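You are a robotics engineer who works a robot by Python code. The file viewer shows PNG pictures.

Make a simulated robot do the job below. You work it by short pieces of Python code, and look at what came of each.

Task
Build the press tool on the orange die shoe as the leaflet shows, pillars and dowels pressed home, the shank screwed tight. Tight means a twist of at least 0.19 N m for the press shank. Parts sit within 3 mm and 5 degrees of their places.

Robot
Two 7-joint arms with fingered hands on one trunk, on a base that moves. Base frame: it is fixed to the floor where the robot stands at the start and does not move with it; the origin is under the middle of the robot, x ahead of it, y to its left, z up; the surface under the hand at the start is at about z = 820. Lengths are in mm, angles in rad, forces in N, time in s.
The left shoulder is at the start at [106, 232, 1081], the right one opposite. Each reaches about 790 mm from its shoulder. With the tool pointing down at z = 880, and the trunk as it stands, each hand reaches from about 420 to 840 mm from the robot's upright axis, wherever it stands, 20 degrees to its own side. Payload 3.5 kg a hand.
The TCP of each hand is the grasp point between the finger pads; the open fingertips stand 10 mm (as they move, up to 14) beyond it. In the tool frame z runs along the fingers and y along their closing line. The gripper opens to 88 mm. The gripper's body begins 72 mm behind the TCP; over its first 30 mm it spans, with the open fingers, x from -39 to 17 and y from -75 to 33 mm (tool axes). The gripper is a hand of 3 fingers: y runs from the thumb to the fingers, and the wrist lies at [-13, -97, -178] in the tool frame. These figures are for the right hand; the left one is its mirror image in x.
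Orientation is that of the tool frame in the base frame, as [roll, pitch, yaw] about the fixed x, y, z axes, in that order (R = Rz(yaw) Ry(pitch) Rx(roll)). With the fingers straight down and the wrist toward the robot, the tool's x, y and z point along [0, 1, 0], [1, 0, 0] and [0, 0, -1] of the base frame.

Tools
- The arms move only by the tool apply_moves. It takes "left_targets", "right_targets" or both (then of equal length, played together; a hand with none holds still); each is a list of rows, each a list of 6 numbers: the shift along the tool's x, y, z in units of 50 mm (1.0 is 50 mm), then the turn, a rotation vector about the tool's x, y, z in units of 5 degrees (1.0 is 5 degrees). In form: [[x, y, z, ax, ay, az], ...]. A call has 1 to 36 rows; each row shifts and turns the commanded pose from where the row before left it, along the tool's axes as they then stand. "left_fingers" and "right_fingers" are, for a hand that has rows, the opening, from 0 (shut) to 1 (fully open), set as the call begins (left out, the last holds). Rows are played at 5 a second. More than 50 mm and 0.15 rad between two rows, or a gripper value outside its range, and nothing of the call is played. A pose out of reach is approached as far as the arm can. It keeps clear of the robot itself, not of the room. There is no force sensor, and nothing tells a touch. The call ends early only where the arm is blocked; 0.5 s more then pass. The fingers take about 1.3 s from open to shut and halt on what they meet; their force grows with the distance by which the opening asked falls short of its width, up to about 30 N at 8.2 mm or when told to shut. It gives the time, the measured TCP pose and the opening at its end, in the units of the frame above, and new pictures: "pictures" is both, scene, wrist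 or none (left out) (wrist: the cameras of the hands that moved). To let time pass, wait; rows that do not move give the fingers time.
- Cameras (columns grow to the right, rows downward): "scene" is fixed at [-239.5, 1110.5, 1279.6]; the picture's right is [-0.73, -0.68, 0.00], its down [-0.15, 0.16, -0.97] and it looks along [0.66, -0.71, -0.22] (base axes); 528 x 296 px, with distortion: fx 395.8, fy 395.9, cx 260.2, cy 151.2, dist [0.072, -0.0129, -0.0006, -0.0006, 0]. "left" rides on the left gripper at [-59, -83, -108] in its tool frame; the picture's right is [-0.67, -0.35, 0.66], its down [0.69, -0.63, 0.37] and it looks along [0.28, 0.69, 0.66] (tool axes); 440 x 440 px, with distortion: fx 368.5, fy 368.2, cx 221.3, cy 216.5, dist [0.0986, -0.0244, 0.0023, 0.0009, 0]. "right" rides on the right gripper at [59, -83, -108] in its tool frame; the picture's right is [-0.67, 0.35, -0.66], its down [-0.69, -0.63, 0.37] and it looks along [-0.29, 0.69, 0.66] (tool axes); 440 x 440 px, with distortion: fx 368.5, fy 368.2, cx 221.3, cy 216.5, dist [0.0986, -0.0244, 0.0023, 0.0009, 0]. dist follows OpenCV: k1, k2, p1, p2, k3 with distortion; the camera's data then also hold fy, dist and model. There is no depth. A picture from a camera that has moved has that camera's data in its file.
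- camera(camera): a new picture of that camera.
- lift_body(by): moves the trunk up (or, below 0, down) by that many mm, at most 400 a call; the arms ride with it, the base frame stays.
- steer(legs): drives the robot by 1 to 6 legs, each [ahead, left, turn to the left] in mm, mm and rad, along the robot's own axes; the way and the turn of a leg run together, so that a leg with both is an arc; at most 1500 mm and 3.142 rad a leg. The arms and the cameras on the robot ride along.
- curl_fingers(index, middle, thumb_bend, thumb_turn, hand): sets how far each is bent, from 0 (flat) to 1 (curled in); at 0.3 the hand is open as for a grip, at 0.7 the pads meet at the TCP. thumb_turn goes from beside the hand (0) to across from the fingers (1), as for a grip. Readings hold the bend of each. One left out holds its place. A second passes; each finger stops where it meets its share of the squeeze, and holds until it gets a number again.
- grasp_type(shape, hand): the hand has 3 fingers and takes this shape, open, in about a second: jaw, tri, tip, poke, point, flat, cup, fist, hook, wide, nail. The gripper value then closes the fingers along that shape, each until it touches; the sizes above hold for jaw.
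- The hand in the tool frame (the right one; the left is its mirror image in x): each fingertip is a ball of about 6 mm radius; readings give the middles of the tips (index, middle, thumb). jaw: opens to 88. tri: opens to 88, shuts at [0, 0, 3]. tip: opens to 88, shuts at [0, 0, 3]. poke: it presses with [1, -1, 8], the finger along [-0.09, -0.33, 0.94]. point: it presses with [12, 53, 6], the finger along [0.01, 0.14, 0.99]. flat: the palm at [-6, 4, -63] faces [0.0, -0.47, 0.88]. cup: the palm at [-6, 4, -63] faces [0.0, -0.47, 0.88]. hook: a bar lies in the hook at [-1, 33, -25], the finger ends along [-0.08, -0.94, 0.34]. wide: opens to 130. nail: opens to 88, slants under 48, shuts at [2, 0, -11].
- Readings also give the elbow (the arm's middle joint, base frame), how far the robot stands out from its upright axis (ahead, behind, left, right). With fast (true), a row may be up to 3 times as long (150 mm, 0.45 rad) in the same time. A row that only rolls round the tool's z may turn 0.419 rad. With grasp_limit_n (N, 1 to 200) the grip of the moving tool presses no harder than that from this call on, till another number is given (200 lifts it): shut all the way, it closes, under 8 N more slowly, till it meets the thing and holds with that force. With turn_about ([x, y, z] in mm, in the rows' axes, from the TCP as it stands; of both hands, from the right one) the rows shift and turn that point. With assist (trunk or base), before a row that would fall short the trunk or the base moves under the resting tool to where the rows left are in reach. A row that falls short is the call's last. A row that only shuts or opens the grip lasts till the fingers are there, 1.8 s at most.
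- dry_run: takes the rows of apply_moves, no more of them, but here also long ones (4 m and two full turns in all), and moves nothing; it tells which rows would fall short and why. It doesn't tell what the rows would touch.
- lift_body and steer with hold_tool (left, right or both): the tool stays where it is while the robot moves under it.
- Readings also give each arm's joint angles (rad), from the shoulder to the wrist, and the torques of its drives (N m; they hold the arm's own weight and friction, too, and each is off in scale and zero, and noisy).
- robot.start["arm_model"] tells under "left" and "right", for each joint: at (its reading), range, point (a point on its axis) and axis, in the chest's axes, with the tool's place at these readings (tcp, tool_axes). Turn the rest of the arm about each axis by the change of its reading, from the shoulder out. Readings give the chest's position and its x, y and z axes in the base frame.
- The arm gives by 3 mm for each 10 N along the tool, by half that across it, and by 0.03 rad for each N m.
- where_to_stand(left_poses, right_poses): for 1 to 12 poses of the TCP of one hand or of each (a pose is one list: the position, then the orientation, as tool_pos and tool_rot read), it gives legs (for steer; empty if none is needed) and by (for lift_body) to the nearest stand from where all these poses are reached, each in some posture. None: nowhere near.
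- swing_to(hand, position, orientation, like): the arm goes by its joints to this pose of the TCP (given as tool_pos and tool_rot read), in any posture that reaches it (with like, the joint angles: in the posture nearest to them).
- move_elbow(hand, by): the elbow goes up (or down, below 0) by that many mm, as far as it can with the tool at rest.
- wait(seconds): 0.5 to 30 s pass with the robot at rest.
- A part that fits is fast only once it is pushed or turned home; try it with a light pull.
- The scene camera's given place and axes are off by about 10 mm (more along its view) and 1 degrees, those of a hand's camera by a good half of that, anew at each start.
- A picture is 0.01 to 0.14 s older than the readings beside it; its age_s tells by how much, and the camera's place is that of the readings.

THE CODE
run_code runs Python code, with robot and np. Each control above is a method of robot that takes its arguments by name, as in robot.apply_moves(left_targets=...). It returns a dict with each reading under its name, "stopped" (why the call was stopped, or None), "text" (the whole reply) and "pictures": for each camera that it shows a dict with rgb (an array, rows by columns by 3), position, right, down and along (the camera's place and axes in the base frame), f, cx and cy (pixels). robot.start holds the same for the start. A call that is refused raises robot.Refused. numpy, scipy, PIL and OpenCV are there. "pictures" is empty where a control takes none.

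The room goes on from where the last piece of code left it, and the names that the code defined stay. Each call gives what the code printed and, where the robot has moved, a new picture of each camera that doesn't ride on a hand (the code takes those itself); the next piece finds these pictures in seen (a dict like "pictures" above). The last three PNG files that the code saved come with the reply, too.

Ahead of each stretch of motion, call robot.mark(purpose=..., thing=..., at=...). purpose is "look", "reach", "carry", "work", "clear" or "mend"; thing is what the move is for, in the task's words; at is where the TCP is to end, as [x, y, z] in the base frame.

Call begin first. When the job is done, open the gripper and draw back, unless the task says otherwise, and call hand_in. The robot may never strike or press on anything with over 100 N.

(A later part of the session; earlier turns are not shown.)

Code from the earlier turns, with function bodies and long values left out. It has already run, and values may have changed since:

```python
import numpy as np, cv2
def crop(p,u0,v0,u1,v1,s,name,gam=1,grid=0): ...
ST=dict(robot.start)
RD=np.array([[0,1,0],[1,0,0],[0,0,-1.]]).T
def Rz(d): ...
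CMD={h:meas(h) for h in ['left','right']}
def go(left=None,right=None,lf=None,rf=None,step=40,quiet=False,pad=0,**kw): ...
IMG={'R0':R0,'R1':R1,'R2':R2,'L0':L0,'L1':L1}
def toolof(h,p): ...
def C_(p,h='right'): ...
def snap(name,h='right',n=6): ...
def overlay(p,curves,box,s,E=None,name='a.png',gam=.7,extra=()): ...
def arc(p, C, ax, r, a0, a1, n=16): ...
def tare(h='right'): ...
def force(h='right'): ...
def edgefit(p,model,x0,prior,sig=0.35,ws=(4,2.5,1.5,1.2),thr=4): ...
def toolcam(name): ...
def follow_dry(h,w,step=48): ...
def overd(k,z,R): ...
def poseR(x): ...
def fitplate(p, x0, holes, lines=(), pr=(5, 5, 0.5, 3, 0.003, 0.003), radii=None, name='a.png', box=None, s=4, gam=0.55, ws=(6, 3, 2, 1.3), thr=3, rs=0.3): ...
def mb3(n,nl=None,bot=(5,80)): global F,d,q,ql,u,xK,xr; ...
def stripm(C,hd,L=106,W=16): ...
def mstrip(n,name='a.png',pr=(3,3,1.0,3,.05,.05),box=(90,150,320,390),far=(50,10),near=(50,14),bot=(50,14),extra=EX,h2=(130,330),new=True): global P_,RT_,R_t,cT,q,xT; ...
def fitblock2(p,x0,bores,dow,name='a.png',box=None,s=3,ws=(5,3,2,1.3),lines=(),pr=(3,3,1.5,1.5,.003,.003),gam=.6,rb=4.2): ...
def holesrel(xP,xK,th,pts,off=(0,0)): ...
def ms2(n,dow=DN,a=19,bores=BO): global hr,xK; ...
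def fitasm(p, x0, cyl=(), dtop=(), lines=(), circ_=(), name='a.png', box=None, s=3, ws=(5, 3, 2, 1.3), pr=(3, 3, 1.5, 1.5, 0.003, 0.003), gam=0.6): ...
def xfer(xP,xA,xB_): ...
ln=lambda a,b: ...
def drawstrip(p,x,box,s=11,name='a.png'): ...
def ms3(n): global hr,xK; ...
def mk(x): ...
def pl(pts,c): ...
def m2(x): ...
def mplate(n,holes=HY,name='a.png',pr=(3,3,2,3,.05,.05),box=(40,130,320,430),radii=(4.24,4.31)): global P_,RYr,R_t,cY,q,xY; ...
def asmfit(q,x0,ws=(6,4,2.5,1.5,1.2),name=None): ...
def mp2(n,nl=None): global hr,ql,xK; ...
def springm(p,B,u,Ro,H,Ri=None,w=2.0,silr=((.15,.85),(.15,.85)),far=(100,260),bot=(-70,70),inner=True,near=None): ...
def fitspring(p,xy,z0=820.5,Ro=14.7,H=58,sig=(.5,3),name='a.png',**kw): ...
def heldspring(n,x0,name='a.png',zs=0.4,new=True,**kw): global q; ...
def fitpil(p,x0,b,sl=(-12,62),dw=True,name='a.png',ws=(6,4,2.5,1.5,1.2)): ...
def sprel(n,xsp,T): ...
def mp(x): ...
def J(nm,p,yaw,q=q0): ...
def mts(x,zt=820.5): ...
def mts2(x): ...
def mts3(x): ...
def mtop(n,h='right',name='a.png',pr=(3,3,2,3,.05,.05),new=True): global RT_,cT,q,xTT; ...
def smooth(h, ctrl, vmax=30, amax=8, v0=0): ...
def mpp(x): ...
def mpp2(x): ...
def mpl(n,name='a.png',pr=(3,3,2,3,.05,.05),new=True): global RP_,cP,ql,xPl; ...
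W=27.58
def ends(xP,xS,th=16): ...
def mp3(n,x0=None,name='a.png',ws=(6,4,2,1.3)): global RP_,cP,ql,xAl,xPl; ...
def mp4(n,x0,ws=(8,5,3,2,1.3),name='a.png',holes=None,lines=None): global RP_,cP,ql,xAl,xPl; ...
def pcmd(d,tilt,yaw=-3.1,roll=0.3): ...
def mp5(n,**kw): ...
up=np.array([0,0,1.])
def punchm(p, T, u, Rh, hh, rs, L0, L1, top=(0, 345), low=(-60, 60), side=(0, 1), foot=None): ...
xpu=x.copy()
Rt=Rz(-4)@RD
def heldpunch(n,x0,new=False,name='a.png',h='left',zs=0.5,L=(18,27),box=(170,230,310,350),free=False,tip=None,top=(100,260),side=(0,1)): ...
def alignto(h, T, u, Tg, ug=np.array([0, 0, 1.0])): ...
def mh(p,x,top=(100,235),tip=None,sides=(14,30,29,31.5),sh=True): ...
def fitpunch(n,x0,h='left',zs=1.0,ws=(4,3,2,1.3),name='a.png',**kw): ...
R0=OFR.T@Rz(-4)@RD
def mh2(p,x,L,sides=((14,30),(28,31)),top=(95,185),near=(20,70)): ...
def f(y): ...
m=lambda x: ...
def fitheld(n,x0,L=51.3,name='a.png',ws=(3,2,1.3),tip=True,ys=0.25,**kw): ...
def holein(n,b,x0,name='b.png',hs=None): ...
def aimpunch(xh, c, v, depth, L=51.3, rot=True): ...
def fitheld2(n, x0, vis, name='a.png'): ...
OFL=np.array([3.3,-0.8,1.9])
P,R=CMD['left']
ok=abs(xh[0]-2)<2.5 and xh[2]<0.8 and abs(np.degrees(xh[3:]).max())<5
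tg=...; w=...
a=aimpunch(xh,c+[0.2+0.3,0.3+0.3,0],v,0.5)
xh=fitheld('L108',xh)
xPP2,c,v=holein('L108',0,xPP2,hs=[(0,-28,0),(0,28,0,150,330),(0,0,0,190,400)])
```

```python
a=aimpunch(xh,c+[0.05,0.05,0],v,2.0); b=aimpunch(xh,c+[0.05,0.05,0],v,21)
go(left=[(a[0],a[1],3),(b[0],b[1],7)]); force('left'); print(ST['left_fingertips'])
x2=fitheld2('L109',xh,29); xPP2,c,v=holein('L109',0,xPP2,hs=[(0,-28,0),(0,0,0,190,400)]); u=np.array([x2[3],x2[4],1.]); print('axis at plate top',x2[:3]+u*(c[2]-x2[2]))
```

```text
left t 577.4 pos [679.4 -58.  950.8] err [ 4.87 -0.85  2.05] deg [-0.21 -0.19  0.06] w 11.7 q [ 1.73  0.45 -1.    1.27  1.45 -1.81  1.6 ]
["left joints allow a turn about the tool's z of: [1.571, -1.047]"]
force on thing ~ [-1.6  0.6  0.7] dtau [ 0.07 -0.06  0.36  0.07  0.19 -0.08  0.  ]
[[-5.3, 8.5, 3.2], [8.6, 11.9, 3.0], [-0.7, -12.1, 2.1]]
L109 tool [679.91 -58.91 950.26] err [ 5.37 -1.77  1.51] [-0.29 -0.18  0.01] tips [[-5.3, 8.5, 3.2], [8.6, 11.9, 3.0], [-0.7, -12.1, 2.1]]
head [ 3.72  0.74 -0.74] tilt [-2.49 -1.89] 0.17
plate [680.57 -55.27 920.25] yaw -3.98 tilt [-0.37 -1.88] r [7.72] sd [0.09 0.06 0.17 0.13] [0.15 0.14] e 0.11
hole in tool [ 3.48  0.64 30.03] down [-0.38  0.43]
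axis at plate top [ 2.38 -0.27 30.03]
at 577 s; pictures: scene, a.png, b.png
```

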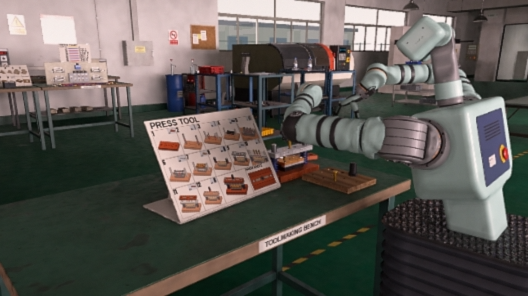

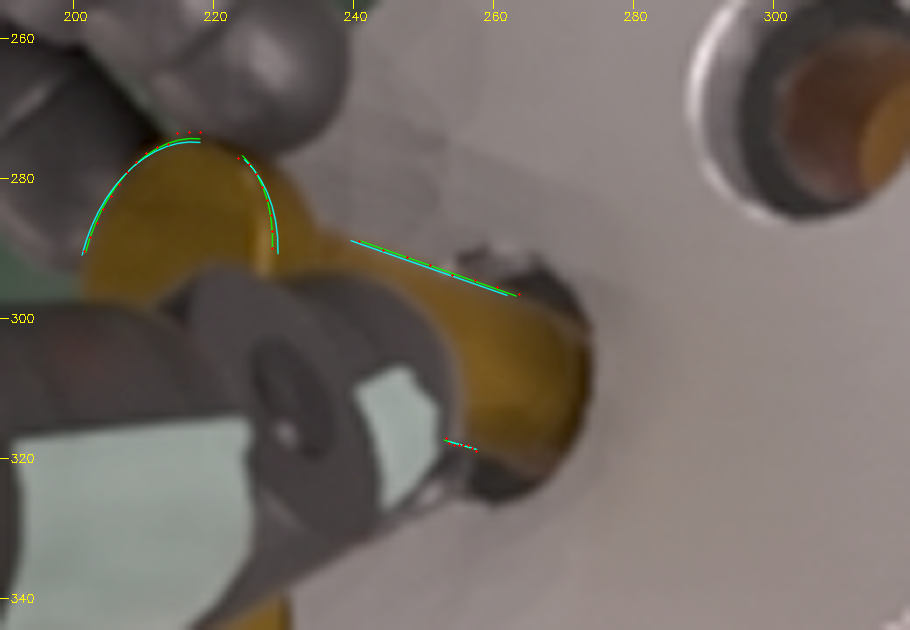

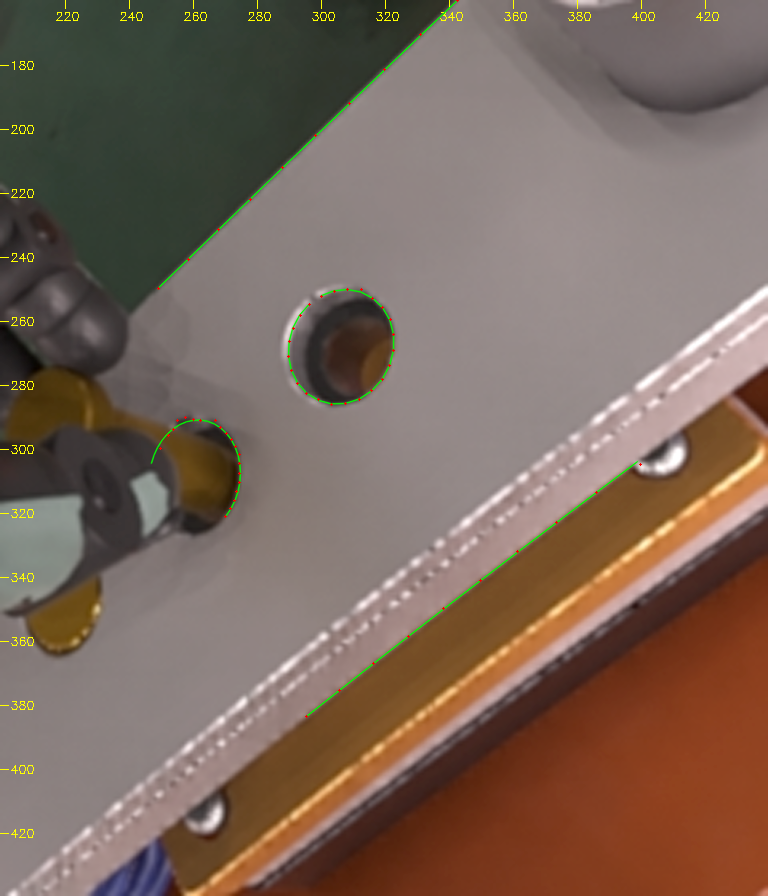

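```python
P,R=CMD['left']; tare('left')
go(left=[(P+R@[0.1,0.1,0]+[0,0,-9],None,4)]); F=force('left')
x2=fitheld2('L110',xh,24); print(ST['left_fingertips'])
```

```text
left t 578.7 pos [679.7 -59.  942.9] err [ 5.06 -1.95  3.15] deg [-0.21 -0.19  0.06] w 8.0 q [ 1.72  0.44 -1.    1.27  1.43 -1.79  1.6 ]
["left joints allow a turn about the tool's z of: [1.571, -1.047]"]
force on thing ~ [-0.7  0.5  0.5] dtau [-0.38  0.29 -0.03  0.8  -0.11 -0.07 -0.02]
L110 tool [679.01 -57.49 941.61] err [ 4.37 -0.44  1.86] [-0.25 -0.06  0.17] tips [[-4.8, 8.6, 4.8], [8.6, 11.9, 3.0], [0.2, -11.5, 2.3]]
head [5.   0.66 0.66] tilt [2.03 2.94] 0.41
[[-4.8, 8.6, 4.8], [8.6, 11.9, 3.0], [0.2, -11.5, 2.3]]
at 579 s; pictures: scene, a.png
```

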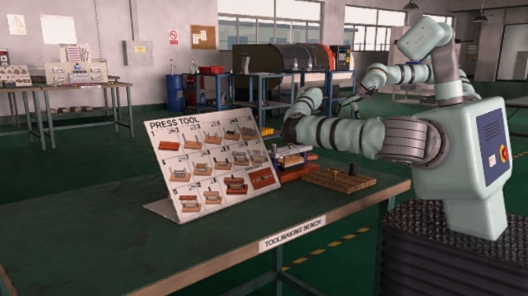

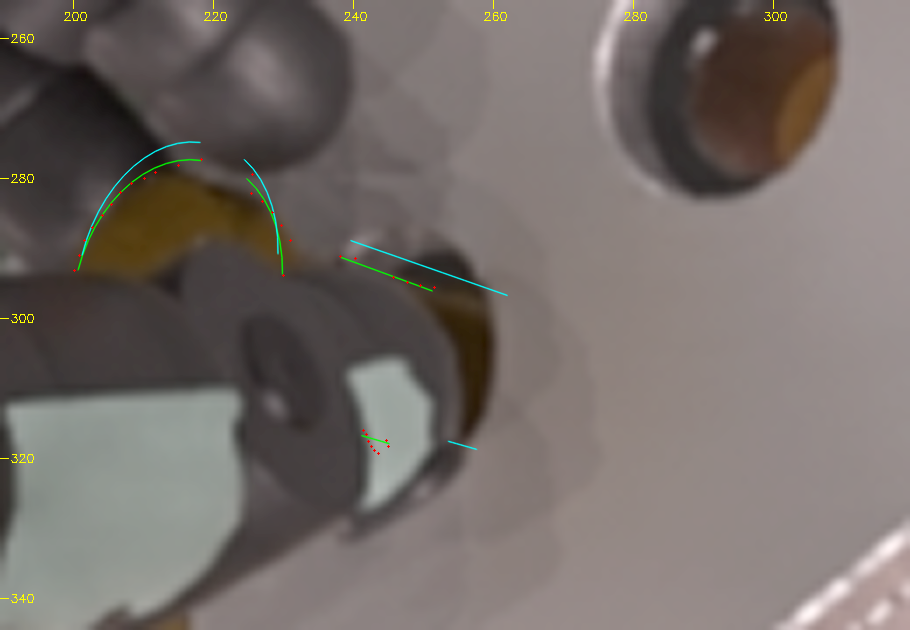

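```python
P,R=CMD['left']
go(left=[(P+R@[-1.0,0,0]+[0,0,-8.5],None,4.5)],quiet=True); force('left')
robot.mark(purpose="clear",thing="punch",at=[672,-55,962])
go(left=[(CMD['left'][0],None)],lf=0.3,quiet=True)
go(left=[(P+[-4,0,19],R0,16)])
ql=snap('L111','left'); crop(ql,180,200,360,380,5,'a.png',gam=.7,grid=10);
```

```text
["left joints allow a turn about the tool's z of: [1.571, -1.047]"]
force on thing ~ [ 0.9 -0.4 -0.6] dtau [-0.07 -0.73 -0.22 -0.08 -0.2   0.   -0.15]
["left joints allow a turn about the tool's z of: [1.571, -1.047]"]
left t 581.7 pos [676.  -57.6 960.1] err [ 5.36 -0.55  1.35] deg [-0.34  0.19  0.13] w 23.3 q [ 1.74  0.46 -0.99  1.29  1.46 -1.83  1.62]
["left joints allow a turn about the tool's z of: [1.571, -1.047]"]
L111 tool [673.7  -58.28 960.47] err [ 3.06 -1.23  1.73] [-0.17  0.26 -0.  ] tips [[-4.7, 19.0, 2.5], [9.6, 18.3, 3.2], [0.6, -20.5, 3.3]]
at 582 s; pictures: scene, a.png
```

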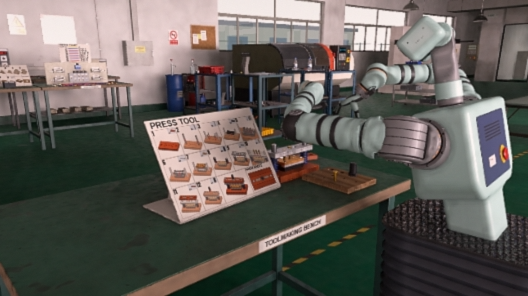

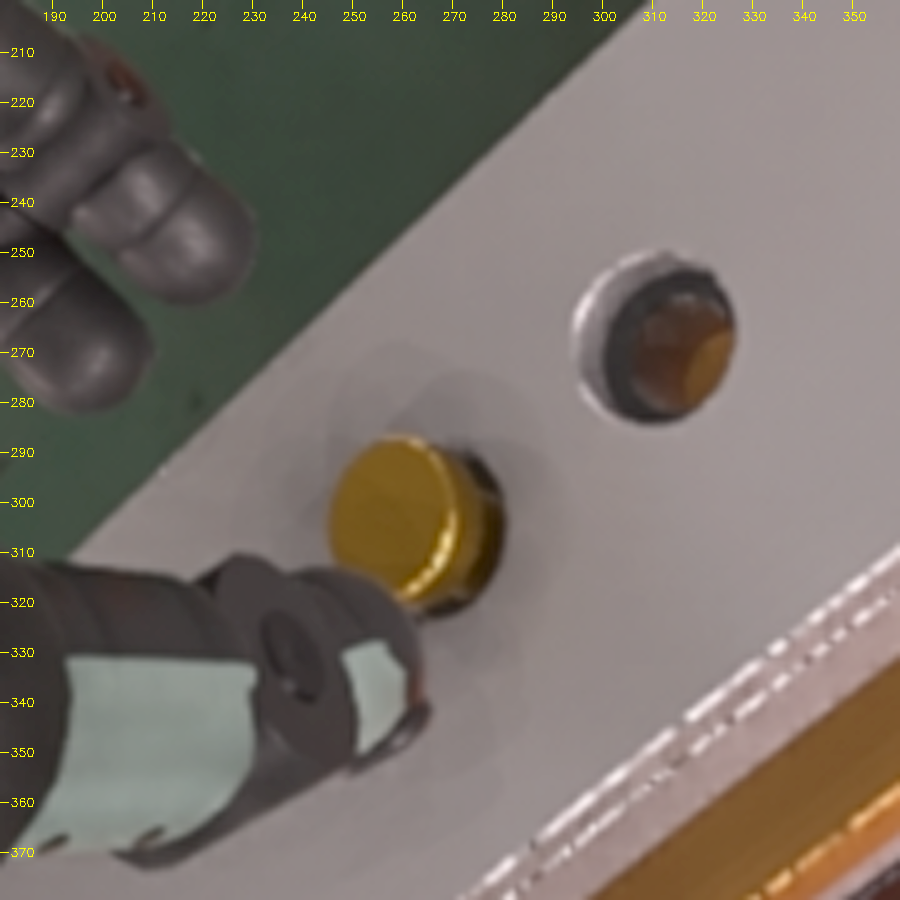

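```python
xPP2,c,v=holein('L111',0,xPP2,hs=[(0,-28,0),(0,0,0,170,280)],name='b.png')
p=toolcam('L111')
def m(x):
    u=-np.array([x[3],x[4],1.]); u/=np.linalg.norm(u); T=x[:3]
    return [arc(p,T-u*0.2,u,7.35,100,205,14),arc(p,T-u*0.75,u,7.5,-70,70,12),arc(p,T-u*3.9,u,7.45,-50,50,10)]
for zt in (6,7,8,9):
    x0=np.r_[c-v*zt,v[:2]]
    x,sd,E,e=edgefit(p,m,x0,lambda x:np.r_[(x[2]-x0[2])/0.01,(x[3:]-x0[3:])/0.01],ws=(3,2,1.3),thr=2); print(zt,'head - axis',x[:3]-x0[:3],round(e,2))
overlay(p,m(x),(230,270,300,335),12,E,name='a.png')
q=snap('R226'); crop(q,20,0,160,100,7,'c.png',gam=.7,grid=20);
```

```text
plate [679.12 -54.21 920.53] yaw -4.12 tilt [-0.4  -1.87] r [7.72] sd [0.11 0.07 0.19 0.13] [0.16 0.14] e 0.14
hole in tool [ 4.27  5.25 39.94] down [-0.22  0.17]
6 head - axis [1.11 0.85 0.  ] 0.36
7 head - axis [0.61 0.17 0.  ] 0.43
8 head - axis [ 0.11 -0.48  0.  ] 0.4
9 head - axis [-0.34 -1.12  0.  ] 0.35
R226 tool [ 556.58 -247.98 1010.32] err [ 4.58 -2.98  0.32] [ 0.01 -0.25 -0.21] tips [[4.9, 43.0, 4.1], [-9.1, 42.6, 3.0], [0.9, -43.3, 2.7]]
at 582 s; pictures: b.png, a.png, c.png
```

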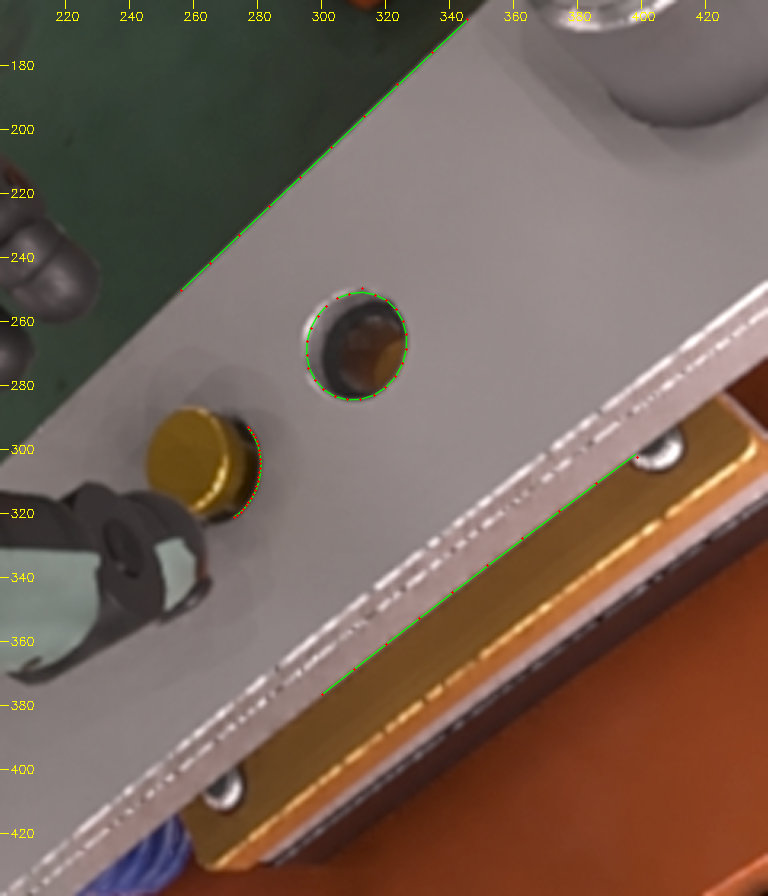

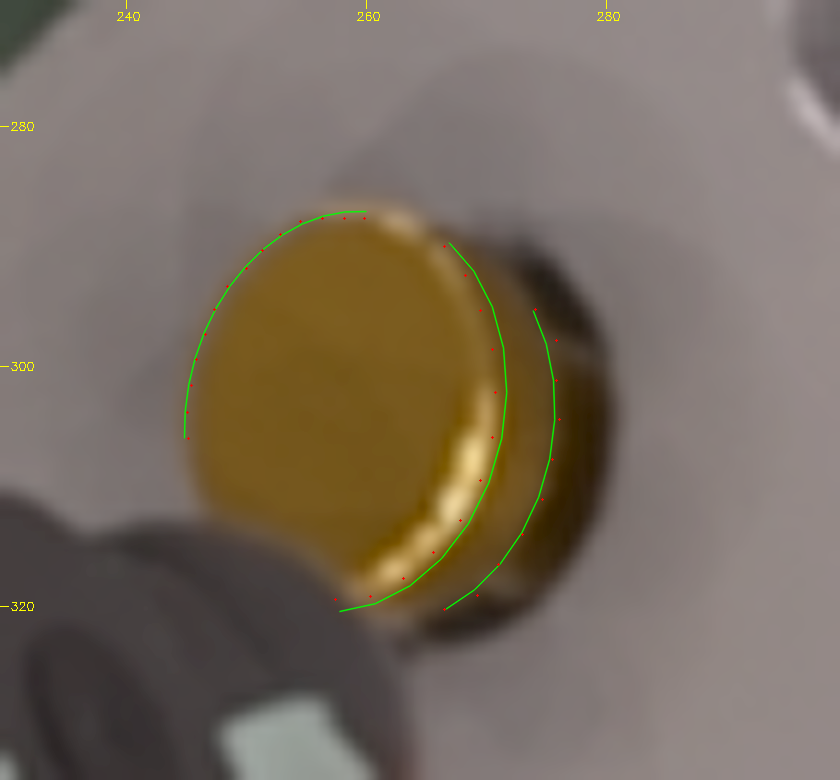

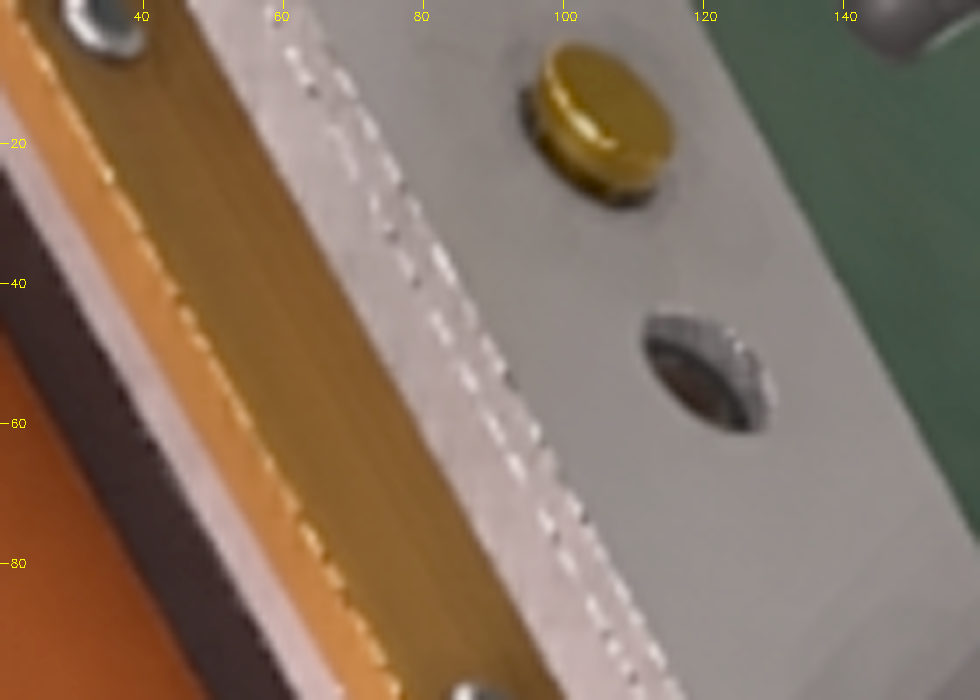

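```python
q5=C_(IMG['R225'],'right'); q6=C_(IMG['R226'],'right')
xr=fitplate(q5,np.r_[681,-51.5,921,-3.8,0,0],[(0,0,0),(0,-28,0)],lines=[((W,-50,0),(W,-10,0)),((-W-.5,-70,-16),(-W-.5,0,-16))],radii=[7.9],pr=(4,4,.3,1,.003,.003),ws=(6,4,2,1.3),name='b.png',box=(40,0,160,100),s=8,rs=.1,gam=.8)
xr6=fitplate(q6,xr[:6],[(0,-28,0)],lines=[((W,-50,0),(W,-10,0)),((-W-.5,-70,-16),(-W-.5,0,-16))],radii=[xr[6]],pr=(1,1,.1,.05,.0003,.0003),ws=(2,1.3),name=None,rs=.01)
Rl=Rz(-4)@RD
for zt in (4,5,6,7,8):
    mm=lambda y:[arc(q6,xr6[:3]+[y[0],y[1],zt-0.2],up,7.3,95,265,14),arc(q6,xr6[:3]+[y[0],y[1],zt-0.75],up,7.5,-70,70,12)]
    y,sd,E,e=edgefit(q6,mm,[0,0.],lambda y:np.zeros(1),ws=(3,2,1.3),thr=2)
    x0=np.r_[c-v*zt,v[:2]]
    x,sd,E2,e2=edgefit(p,m,x0,lambda x:np.r_[(x[2]-x0[2])/0.01,(x[3:]-x0[3:])/0.01],ws=(3,2,1.3),thr=2)
    print(zt,'right cam (tool axes)',(Rl.T@np.r_[y,0])[:2],round(e,2),'left cam',(x[:3]-x0[:3])[:2])
    if zt==6: overlay(q6,mm(y),(85,0,125,40),20,E,name='a.png')
```

```text
plate [680.52 -53.15 920.86] yaw -3.83 tilt [-0.07 -0.12] r [7.73] sd [0.31 0.22 0.26 0.22] [0.15 0.15] e 0.21
plate [680.53 -53.27 920.85] yaw -3.84 tilt [-0.06 -0.12] r [7.73] sd [0.14 0.13 0.1  0.05] [0.02 0.02] e 0.20
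4 right cam (tool axes) [3.06 3.39] 0.09 left cam [ 0.16 -0.38]
5 right cam (tool axes) [2.1  2.28] 0.1 left cam [-0.26 -0.96]
6 right cam (tool axes) [1.14 1.18] 0.12 left cam [1.11 0.85]
7 right cam (tool axes) [0.2  0.04] 0.13 left cam [0.61 0.17]
8 right cam (tool axes) [-0.76 -1.06] 0.15 left cam [ 0.11 -0.48]
at 582 s; pictures: b.png, a.png
```

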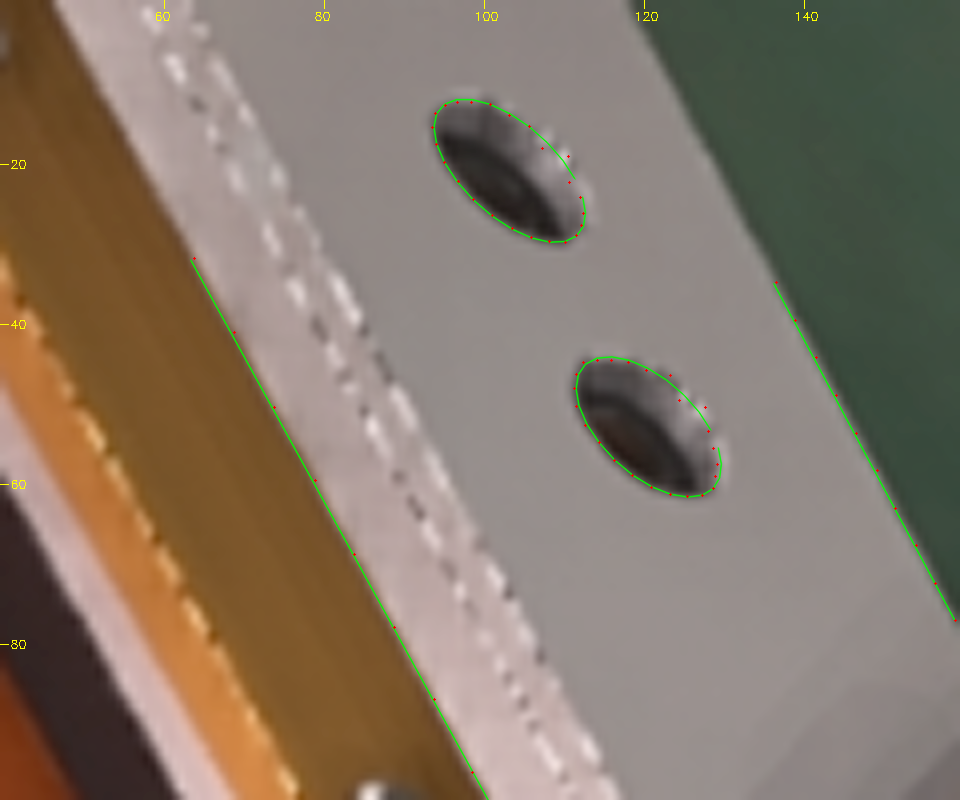

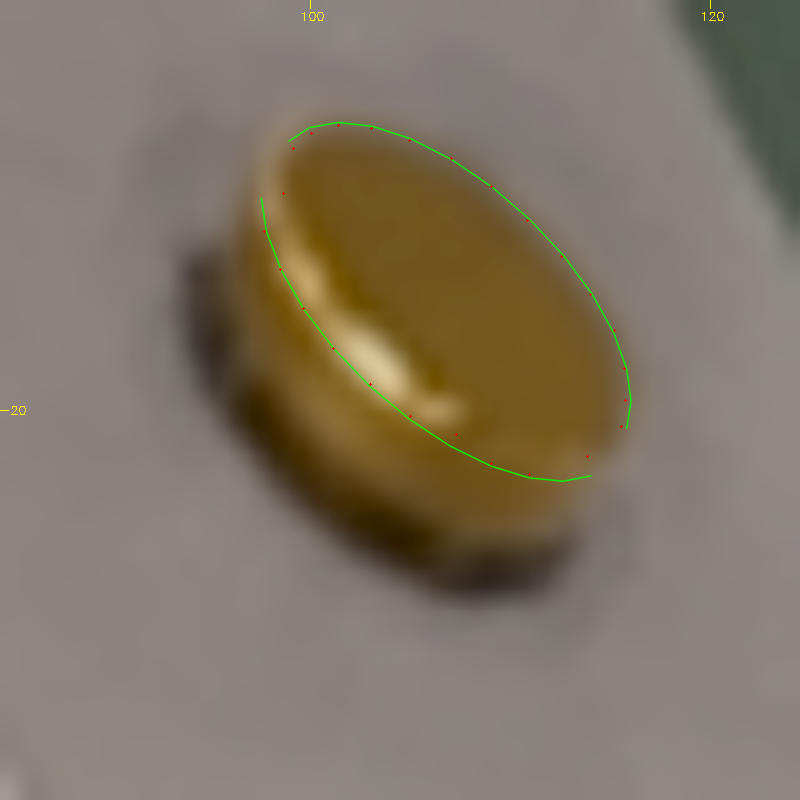

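```python
robot.mark(purpose="work",thing="punch",at=[662,-37,932])
P,R=CMD['left']; Pn=P+R@[26.8,-13.6,28.6]
go(left=[(Pn+[0,0,12],None,20),(Pn+[0,0,3],None,9),(Pn,None,3)],quiet=True); tare('left')
snap('L112','left'); p=toolcam('L112'); xPP2,c,v=holein('L112',0,xPP2,hs=[(0,-28,0)],name='b.png'); print(ST['left_fingertips'])
```

```text
["left joints allow a turn about the tool's z of: [1.745, -1.396]"]
L112 tool [661.81 -31.12 932.37] err [ 2.86 -1.93  2.05] [-0.16  0.14  0.02] tips [[-4.7, 19.0, 2.5], [9.6, 18.3, 3.2], [0.6, -20.5, 3.3]]
plate [680.07 -54.   920.5 ] yaw -3.94 tilt [-0.37 -1.79] r [7.76] sd [0.14 0.05 0.21 0.17] [0.16 0.14] e 0.07
hole in tool [-21.64  19.79  11.76] down [-0.24  0.05]
[[-4.7, 19.0, 2.5], [9.6, 18.3, 3.2], [0.6, -20.5, 3.3]]
at 583 s; pictures: scene, b.png
```

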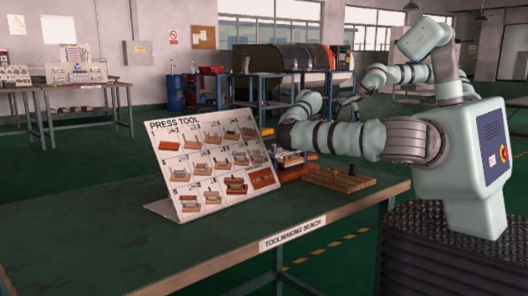

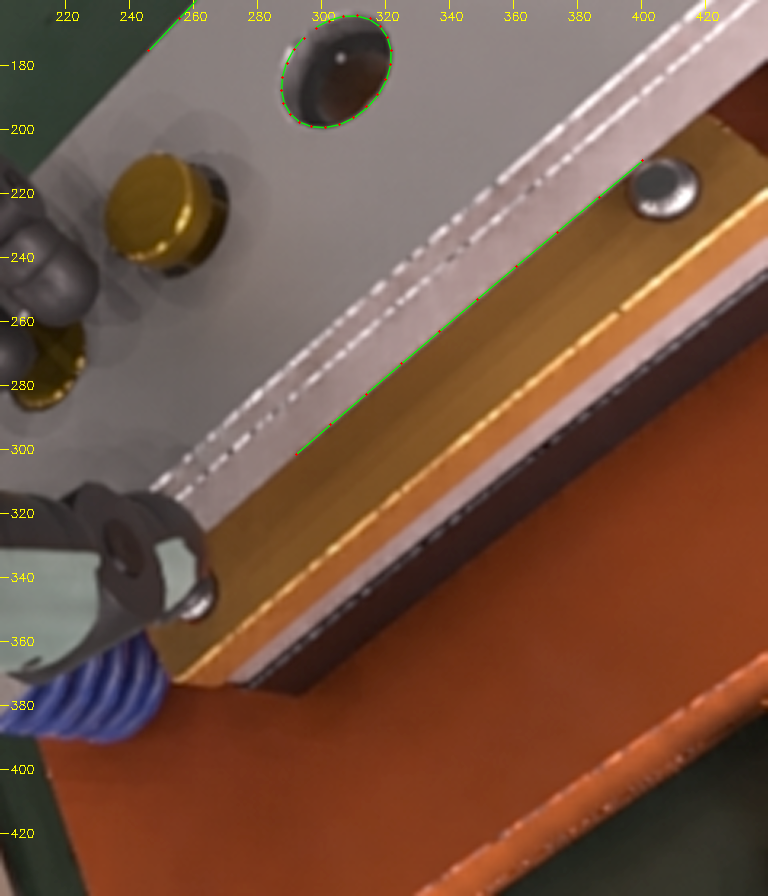

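```python
P,R=CMD['left']
go(left=[(P+R@[-1.8,0.6,0.8],None,2),(P+R@[-5.0,0.7,0.8],None,0.7)],quiet=True); force('left')
ql=snap('L113','left'); crop(ql,180,170,330,310,6,'a.png',gam=.7,grid=10);
```

```text
["left joints allow a turn about the tool's z of: [1.745, -1.396]"]
force on thing ~ [ 0.3 -0.4 -0.3] dtau [ 0.25 -0.85 -0.1  -0.15 -0.04 -0.09  0.02]
L113 tool [663.67 -35.13 930.74] err [ 4.37 -0.9   1.25] [-0.11  0.19 -0.05] tips [[-4.7, 19.0, 2.5], [9.6, 18.3, 3.2], [0.6, -20.5, 3.3]]
at 585 s; pictures: scene, a.png
```

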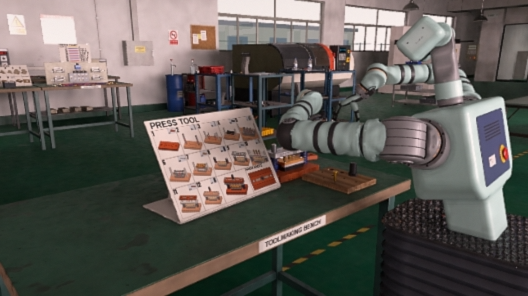

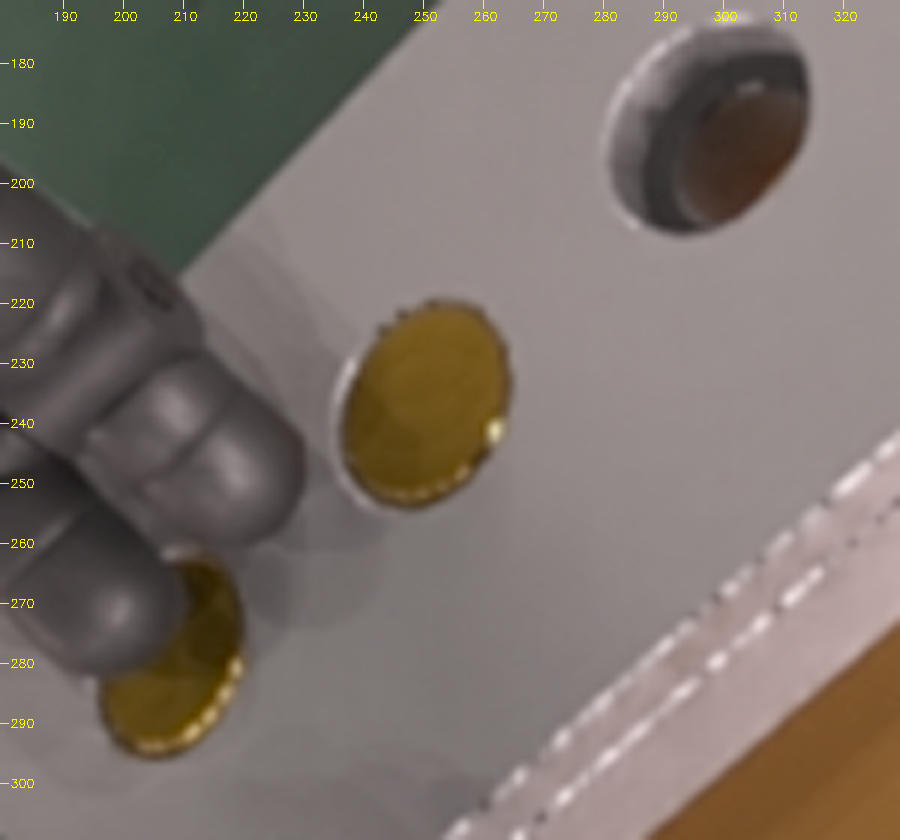

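```python
robot.mark(purpose="reach",thing="punch",at=[468,-45,875])
P,R=CMD['left']
t3=xpu[2:4]+(xpu[2:4]-xpu[:2])
tg=np.r_[t3,874.8]-Rt@[1.4,0.3,0]-np.array([3.6,-0.3,1.9])
w=smooth('left',[(P+[-14,0,16],R0),((570,-42,945),R0),(tg+[8,1,32],R0),(tg+[0,0,12],R0),(tg,R0)],vmax=36,amax=8)
print(follow_dry('left',w)[1][:40])
go(left=w)
xh=fitpunch('L114',[1.4,0.8,-0.5,0,0])
```

```text
every row is in reach
left fingertips at
left t 587.1 pos [467.8 -47.5 874.6] err [ 3.43 -1.01  1.7 ] deg [-0.17  0.17  0.07] w 23.4 q [ 1.67  0.59 -1.28  2.16  1.62 -2.16  2.54]
["left joints allow a turn about the tool's z of: [2.967, -0.349]"]
L114 tool [468.31 -48.21 875.13] err [ 3.95 -1.72  2.23] [-0.14  0.11  0.07] tips [[-4.7, 19.0, 2.5], [9.6, 18.3, 3.2], [0.6, -20.5, 3.3]]
head top [ 1.33 -2.04 -4.08] tilt [-3.9  -3.61] [0.24 0.34 0.43] 0.31
at 587 s; pictures: scene, a.png
```

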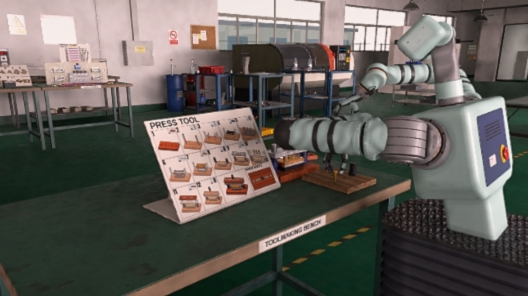

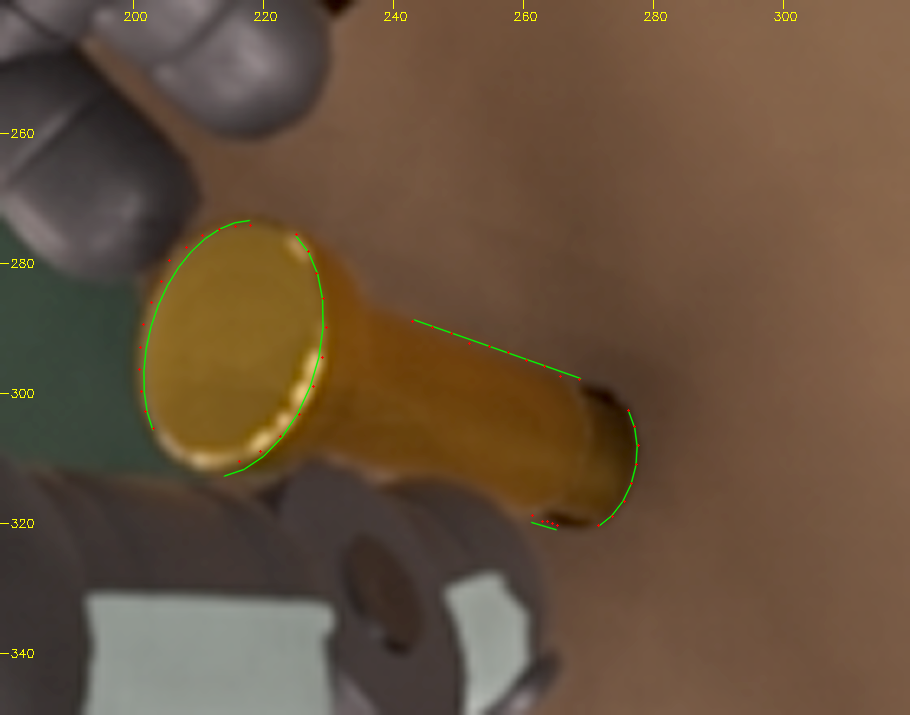

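```python
xh=fitpunch('L114',[3.6,0.8,-0.2,0,0],ws=(2.5,2,1.3))
```

```text
head top [ 3.57  1.26 -0.23] tilt [-0.39  0.41] [0.2  0.26 0.34] 0.17
at 587 s; pictures: a.png
```

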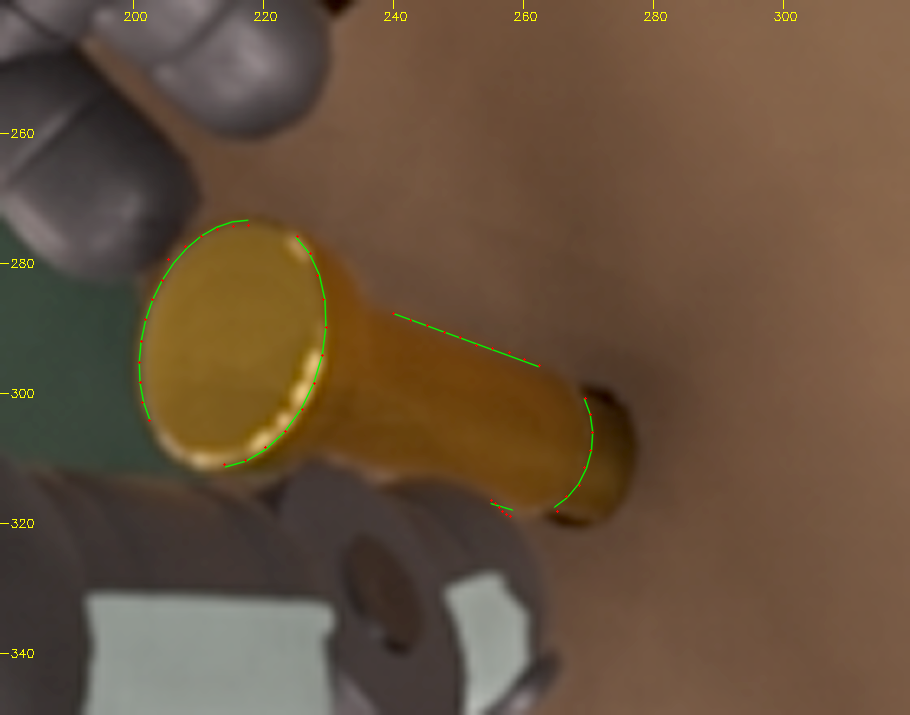

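```python
P,R=CMD['left']
go(left=[(P+R@[2.2,0.3,0.4],None)],quiet=True)
go(left=[(CMD['left'][0],None)],lf=0.115,grasp_limit_n=12,quiet=True); print(ST['left_fingertips'],ST['left_bend'],ST['left_gripper_width'])
xh=fitpunch('L115',[2,0.8,-0.7,0,0],top=(100,175),sides=(22,31,22,31),name='c.png',ws=(2.5,2,1.3))
ok=abs(xh[0]-2)<2.5 and xh[2]<0.8 and abs(np.degrees(xh[3:])).max()<5
if ok:
    robot.mark(purpose="carry",thing="punch",at=[677,-82,931])
    P1=CMD['left'][0]
    tg=np.array([677.8,-81.8,920.5+51+5])-Rt@[3.3,0.8,0]-np.array([4.5,-0.7,1.9])
    w=[(P1+[0,0,5],None),(P1+[0,0,15],None),(P1+[0,0,30],None)]
    CM=CMD['left']; CMD['left']=(w[-1][0],CM[1]); w+=smooth('left',[(P1+[22,-3,66],None),((615,-74,982),None),(tg,None)],vmax=36,amax=10,v0=10); CMD['left']=CM
    go(left=w); tare('left'); print(ST['left_fingertips'])
    xh=fitheld('L116',[2.9,0.6,-0.3,0.02,0],ws=(5,3,2,1.3))
    ql=C_(IMG['L116'],'left')
    def holein3(n,x0,hs,name='b.png'):
        ql=C_(IMG[n],'left'); P_,R_t=toolof('left',IMG[n])
        x=fitplate(ql,x0[:6],hs,lines=[((W,-98,0),(W,-88,0)),((W,-70,0),(W,-42,0)),((-W-.5,-70,-16),(-W-.5,-15,-16))],radii=[7.75],pr=(3,3,1,1,.003,.003),ws=(6,4,2,1.3),name=name,box=(180,150,440,440),s=3.2,rs=.1,gam=.8)
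        c=R_t.T@(x[:3]+poseR(x)@[0,-28,0]-P_); v=R_t.T@[0,0,-1.]; print('hole in tool',c,'down',np.degrees(v[:2])); return x,c,v
    xPP2,c,v=holein3('L116',xPP2,[(0,-28,0,190,400),(0,0,0),(0,28,0)])
```

```text
["left joints allow a turn about the tool's z of: [2.967, -0.349]"]
["left joints allow a turn about the tool's z of: [2.967, -0.349]"]
[[-4.7, 9.9, 3.2], [8.7, 12.1, 2.9], [-0.4, -10.0, 2.0]] [0.67, 0.65, 0.65, 1.0] 12.6
L115 tool [468.07 -45.54 873.13] err [ 3.25 -1.23  0.61] [-0.08  0.15  0.04] tips [[-4.7, 9.9, 3.2], [8.7, 12.1, 2.9], [-0.4, -10.0, 2.0]]
head top [ 2.07  1.67 -1.46] tilt [-0.67  0.58] [0.59 0.79 0.82] 0.21
left t 591.8 pos [677.5 -85.4 976.6] err [ 5.23 -1.06  2.  ] deg [-0.17  0.17  0.13] w 10.1 q [ 1.79  0.36 -0.96  1.18  1.45 -1.85  1.61]
["left joints allow a turn about the tool's z of: [1.396, -0.873]"]
[[-4.7, 9.9, 3.2], [10.1, 12.3, 3.1], [0.0, -8.9, 2.3]]
L116 tool [675.95 -86.07 976.42] err [ 3.67 -1.73  1.82] [-0.1   0.21  0.04] tips [[-4.7, 9.9, 3.2], [10.1, 12.3, 3.1], [0.0, -8.9, 2.3]]
head [ 1.62  0.71 -3.07] tilt [1.04 0.9 ] tip [ 2.55  1.52 48.22] 0.34
plate [679.07 -54.27 920.86] yaw -3.82 tilt [-0.39 -1.84] r [7.77] sd [0.08 0.09 0.16 0.07] [0.1  0.15] e 0.11
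hole in tool [ 3.65  1.11 55.44] down [-0.3   0.13]
at 592 s; pictures: scene, c.png, a.png, b.png
```

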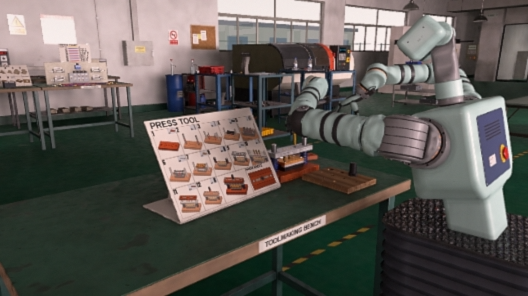

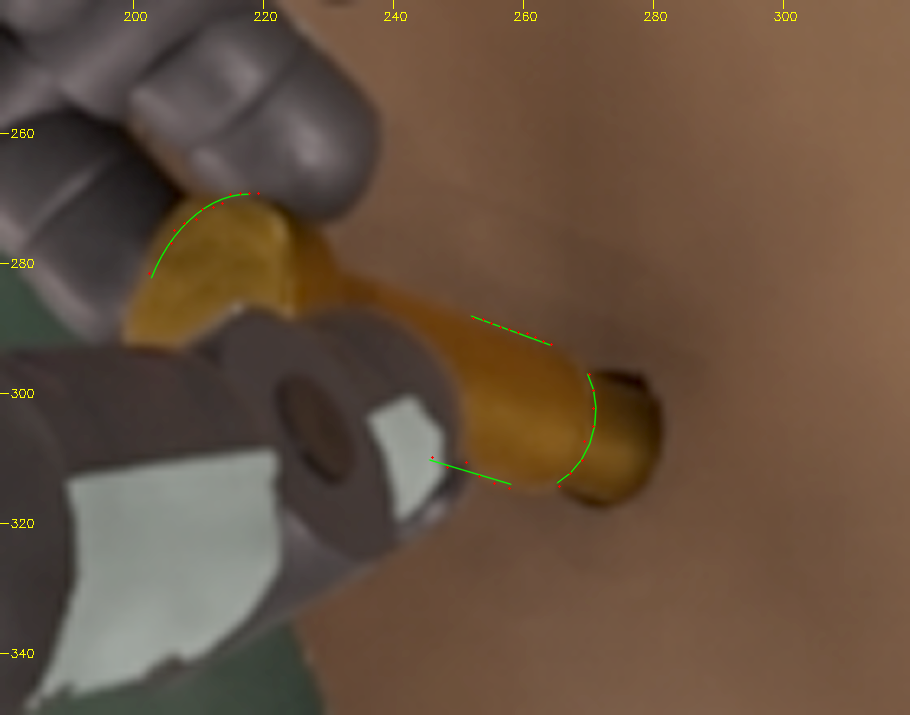

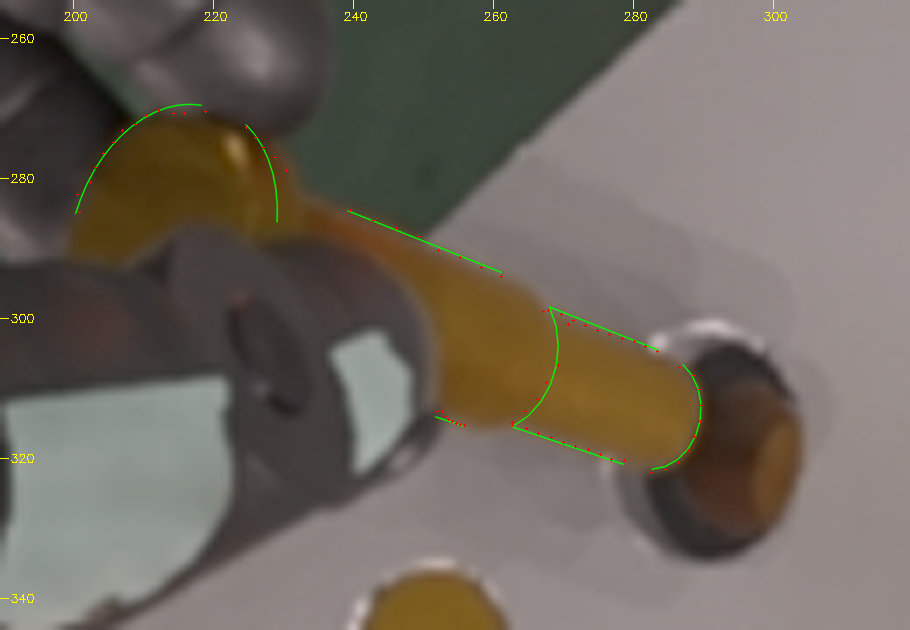

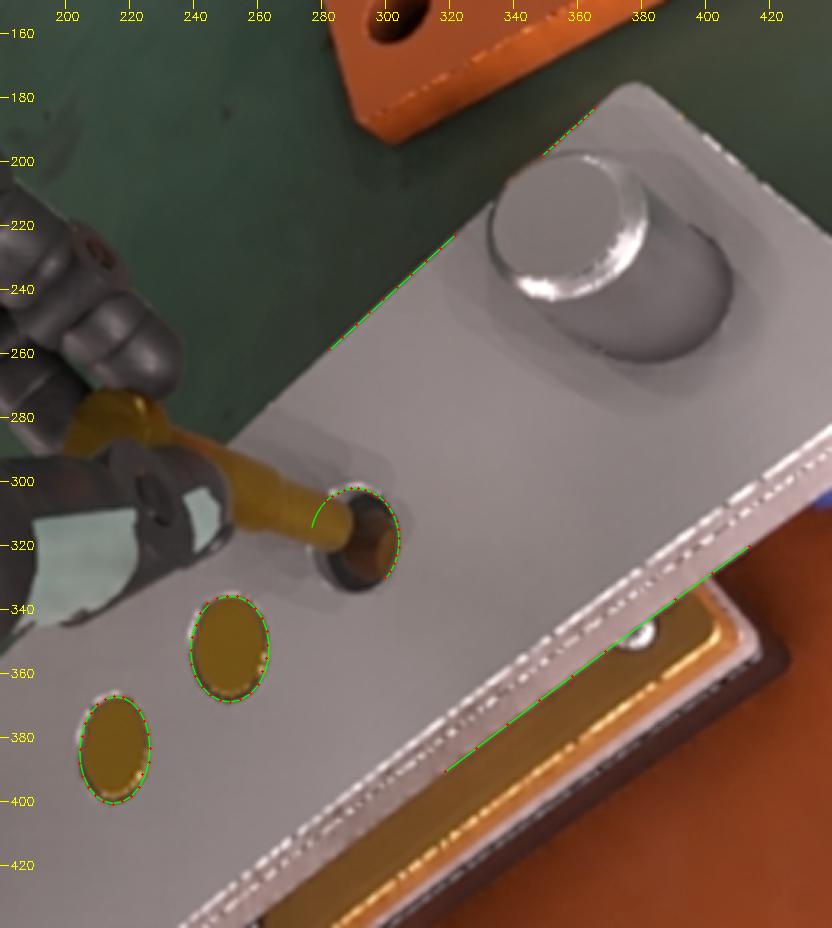

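```python
def fitheld(n,x0,L=51.3,name='a.png',ws=(3,2,1.3),tip=True,ys=0.25,y0=0.4,**kw):
    if n not in IMG: snap(n,'left')
    p=toolcam(n); x0=np.array(x0[:5],float); m=lambda x:mh2(p,x,L,**kw)[:(None if tip else 5)]
    x,sd,E,e=edgefit(p,m,x0,lambda x:np.r_[(x[1]-y0)/ys,(x[3:5]-x0[3:5])/0.1],ws=ws,thr=2)
    u=np.array([x[3],x[4],1.]); u/=np.linalg.norm(u); print('head',x[:3],'tilt',np.degrees(x[3:5]),'tip',x[:3]+u*L,round(e,2))
    if name: overlay(p,m(x),(190,255,320,345),7,E,name=name)
    return x
xh=fitheld('L116',[2.9,1.4,-2.6,0.0,0.0],y0=1.2,ws=(2,1.5,1.3),name='c.png')
a=aimpunch(xh,c+[0.2,0.3,0],v,0.5); print(a[0]-CMD['left'][0])
go(left=[(a[0],a[1],3.5)])
xh=fitheld('L117',xh,y0=1.2,ws=(2,1.5,1.3)); xPP2,c,v=holein3('L117',xPP2,[(0,-28,0,190,400),(0,0,0),(0,28,0)])
```

```text
head [ 3.03  1.79 -2.19] tilt [-0.28  0.24] tip [ 2.77  2.   49.11] 0.3
[-0.4   1.17 -6.82]
left t 592.7 pos [677.1 -83.9 970.6] err [ 5.23 -0.73  2.82] deg [-0.28 -0.06  0.13] w 9.6 q [ 1.77  0.37 -0.96  1.19  1.44 -1.84  1.61]
["left joints allow a turn about the tool's z of: [1.396, -0.873]"]
L117 tool [676.48 -83.76 969.38] err [ 4.62 -0.59  1.6 ] [-0.24  0.03  0.03] tips [[-4.7, 11.7, 3.3], [10.1, 12.3, 3.1], [-1.2, -11.0, 2.7]]
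head [ 2.44  1.51 -2.59] tilt [-0.52  0.56] tip [ 1.97  2.   48.71] 0.24
plate [680.08 -53.5  920.27] yaw -3.78 tilt [-0.35 -1.84] r [7.76] sd [0.08 0.09 0.15 0.07] [0.1  0.15] e 0.14
hole in tool [ 2.3   1.63 49.01] down [-0.15  0.05]
at 593 s; pictures: scene, c.png, a.png, b.png
```

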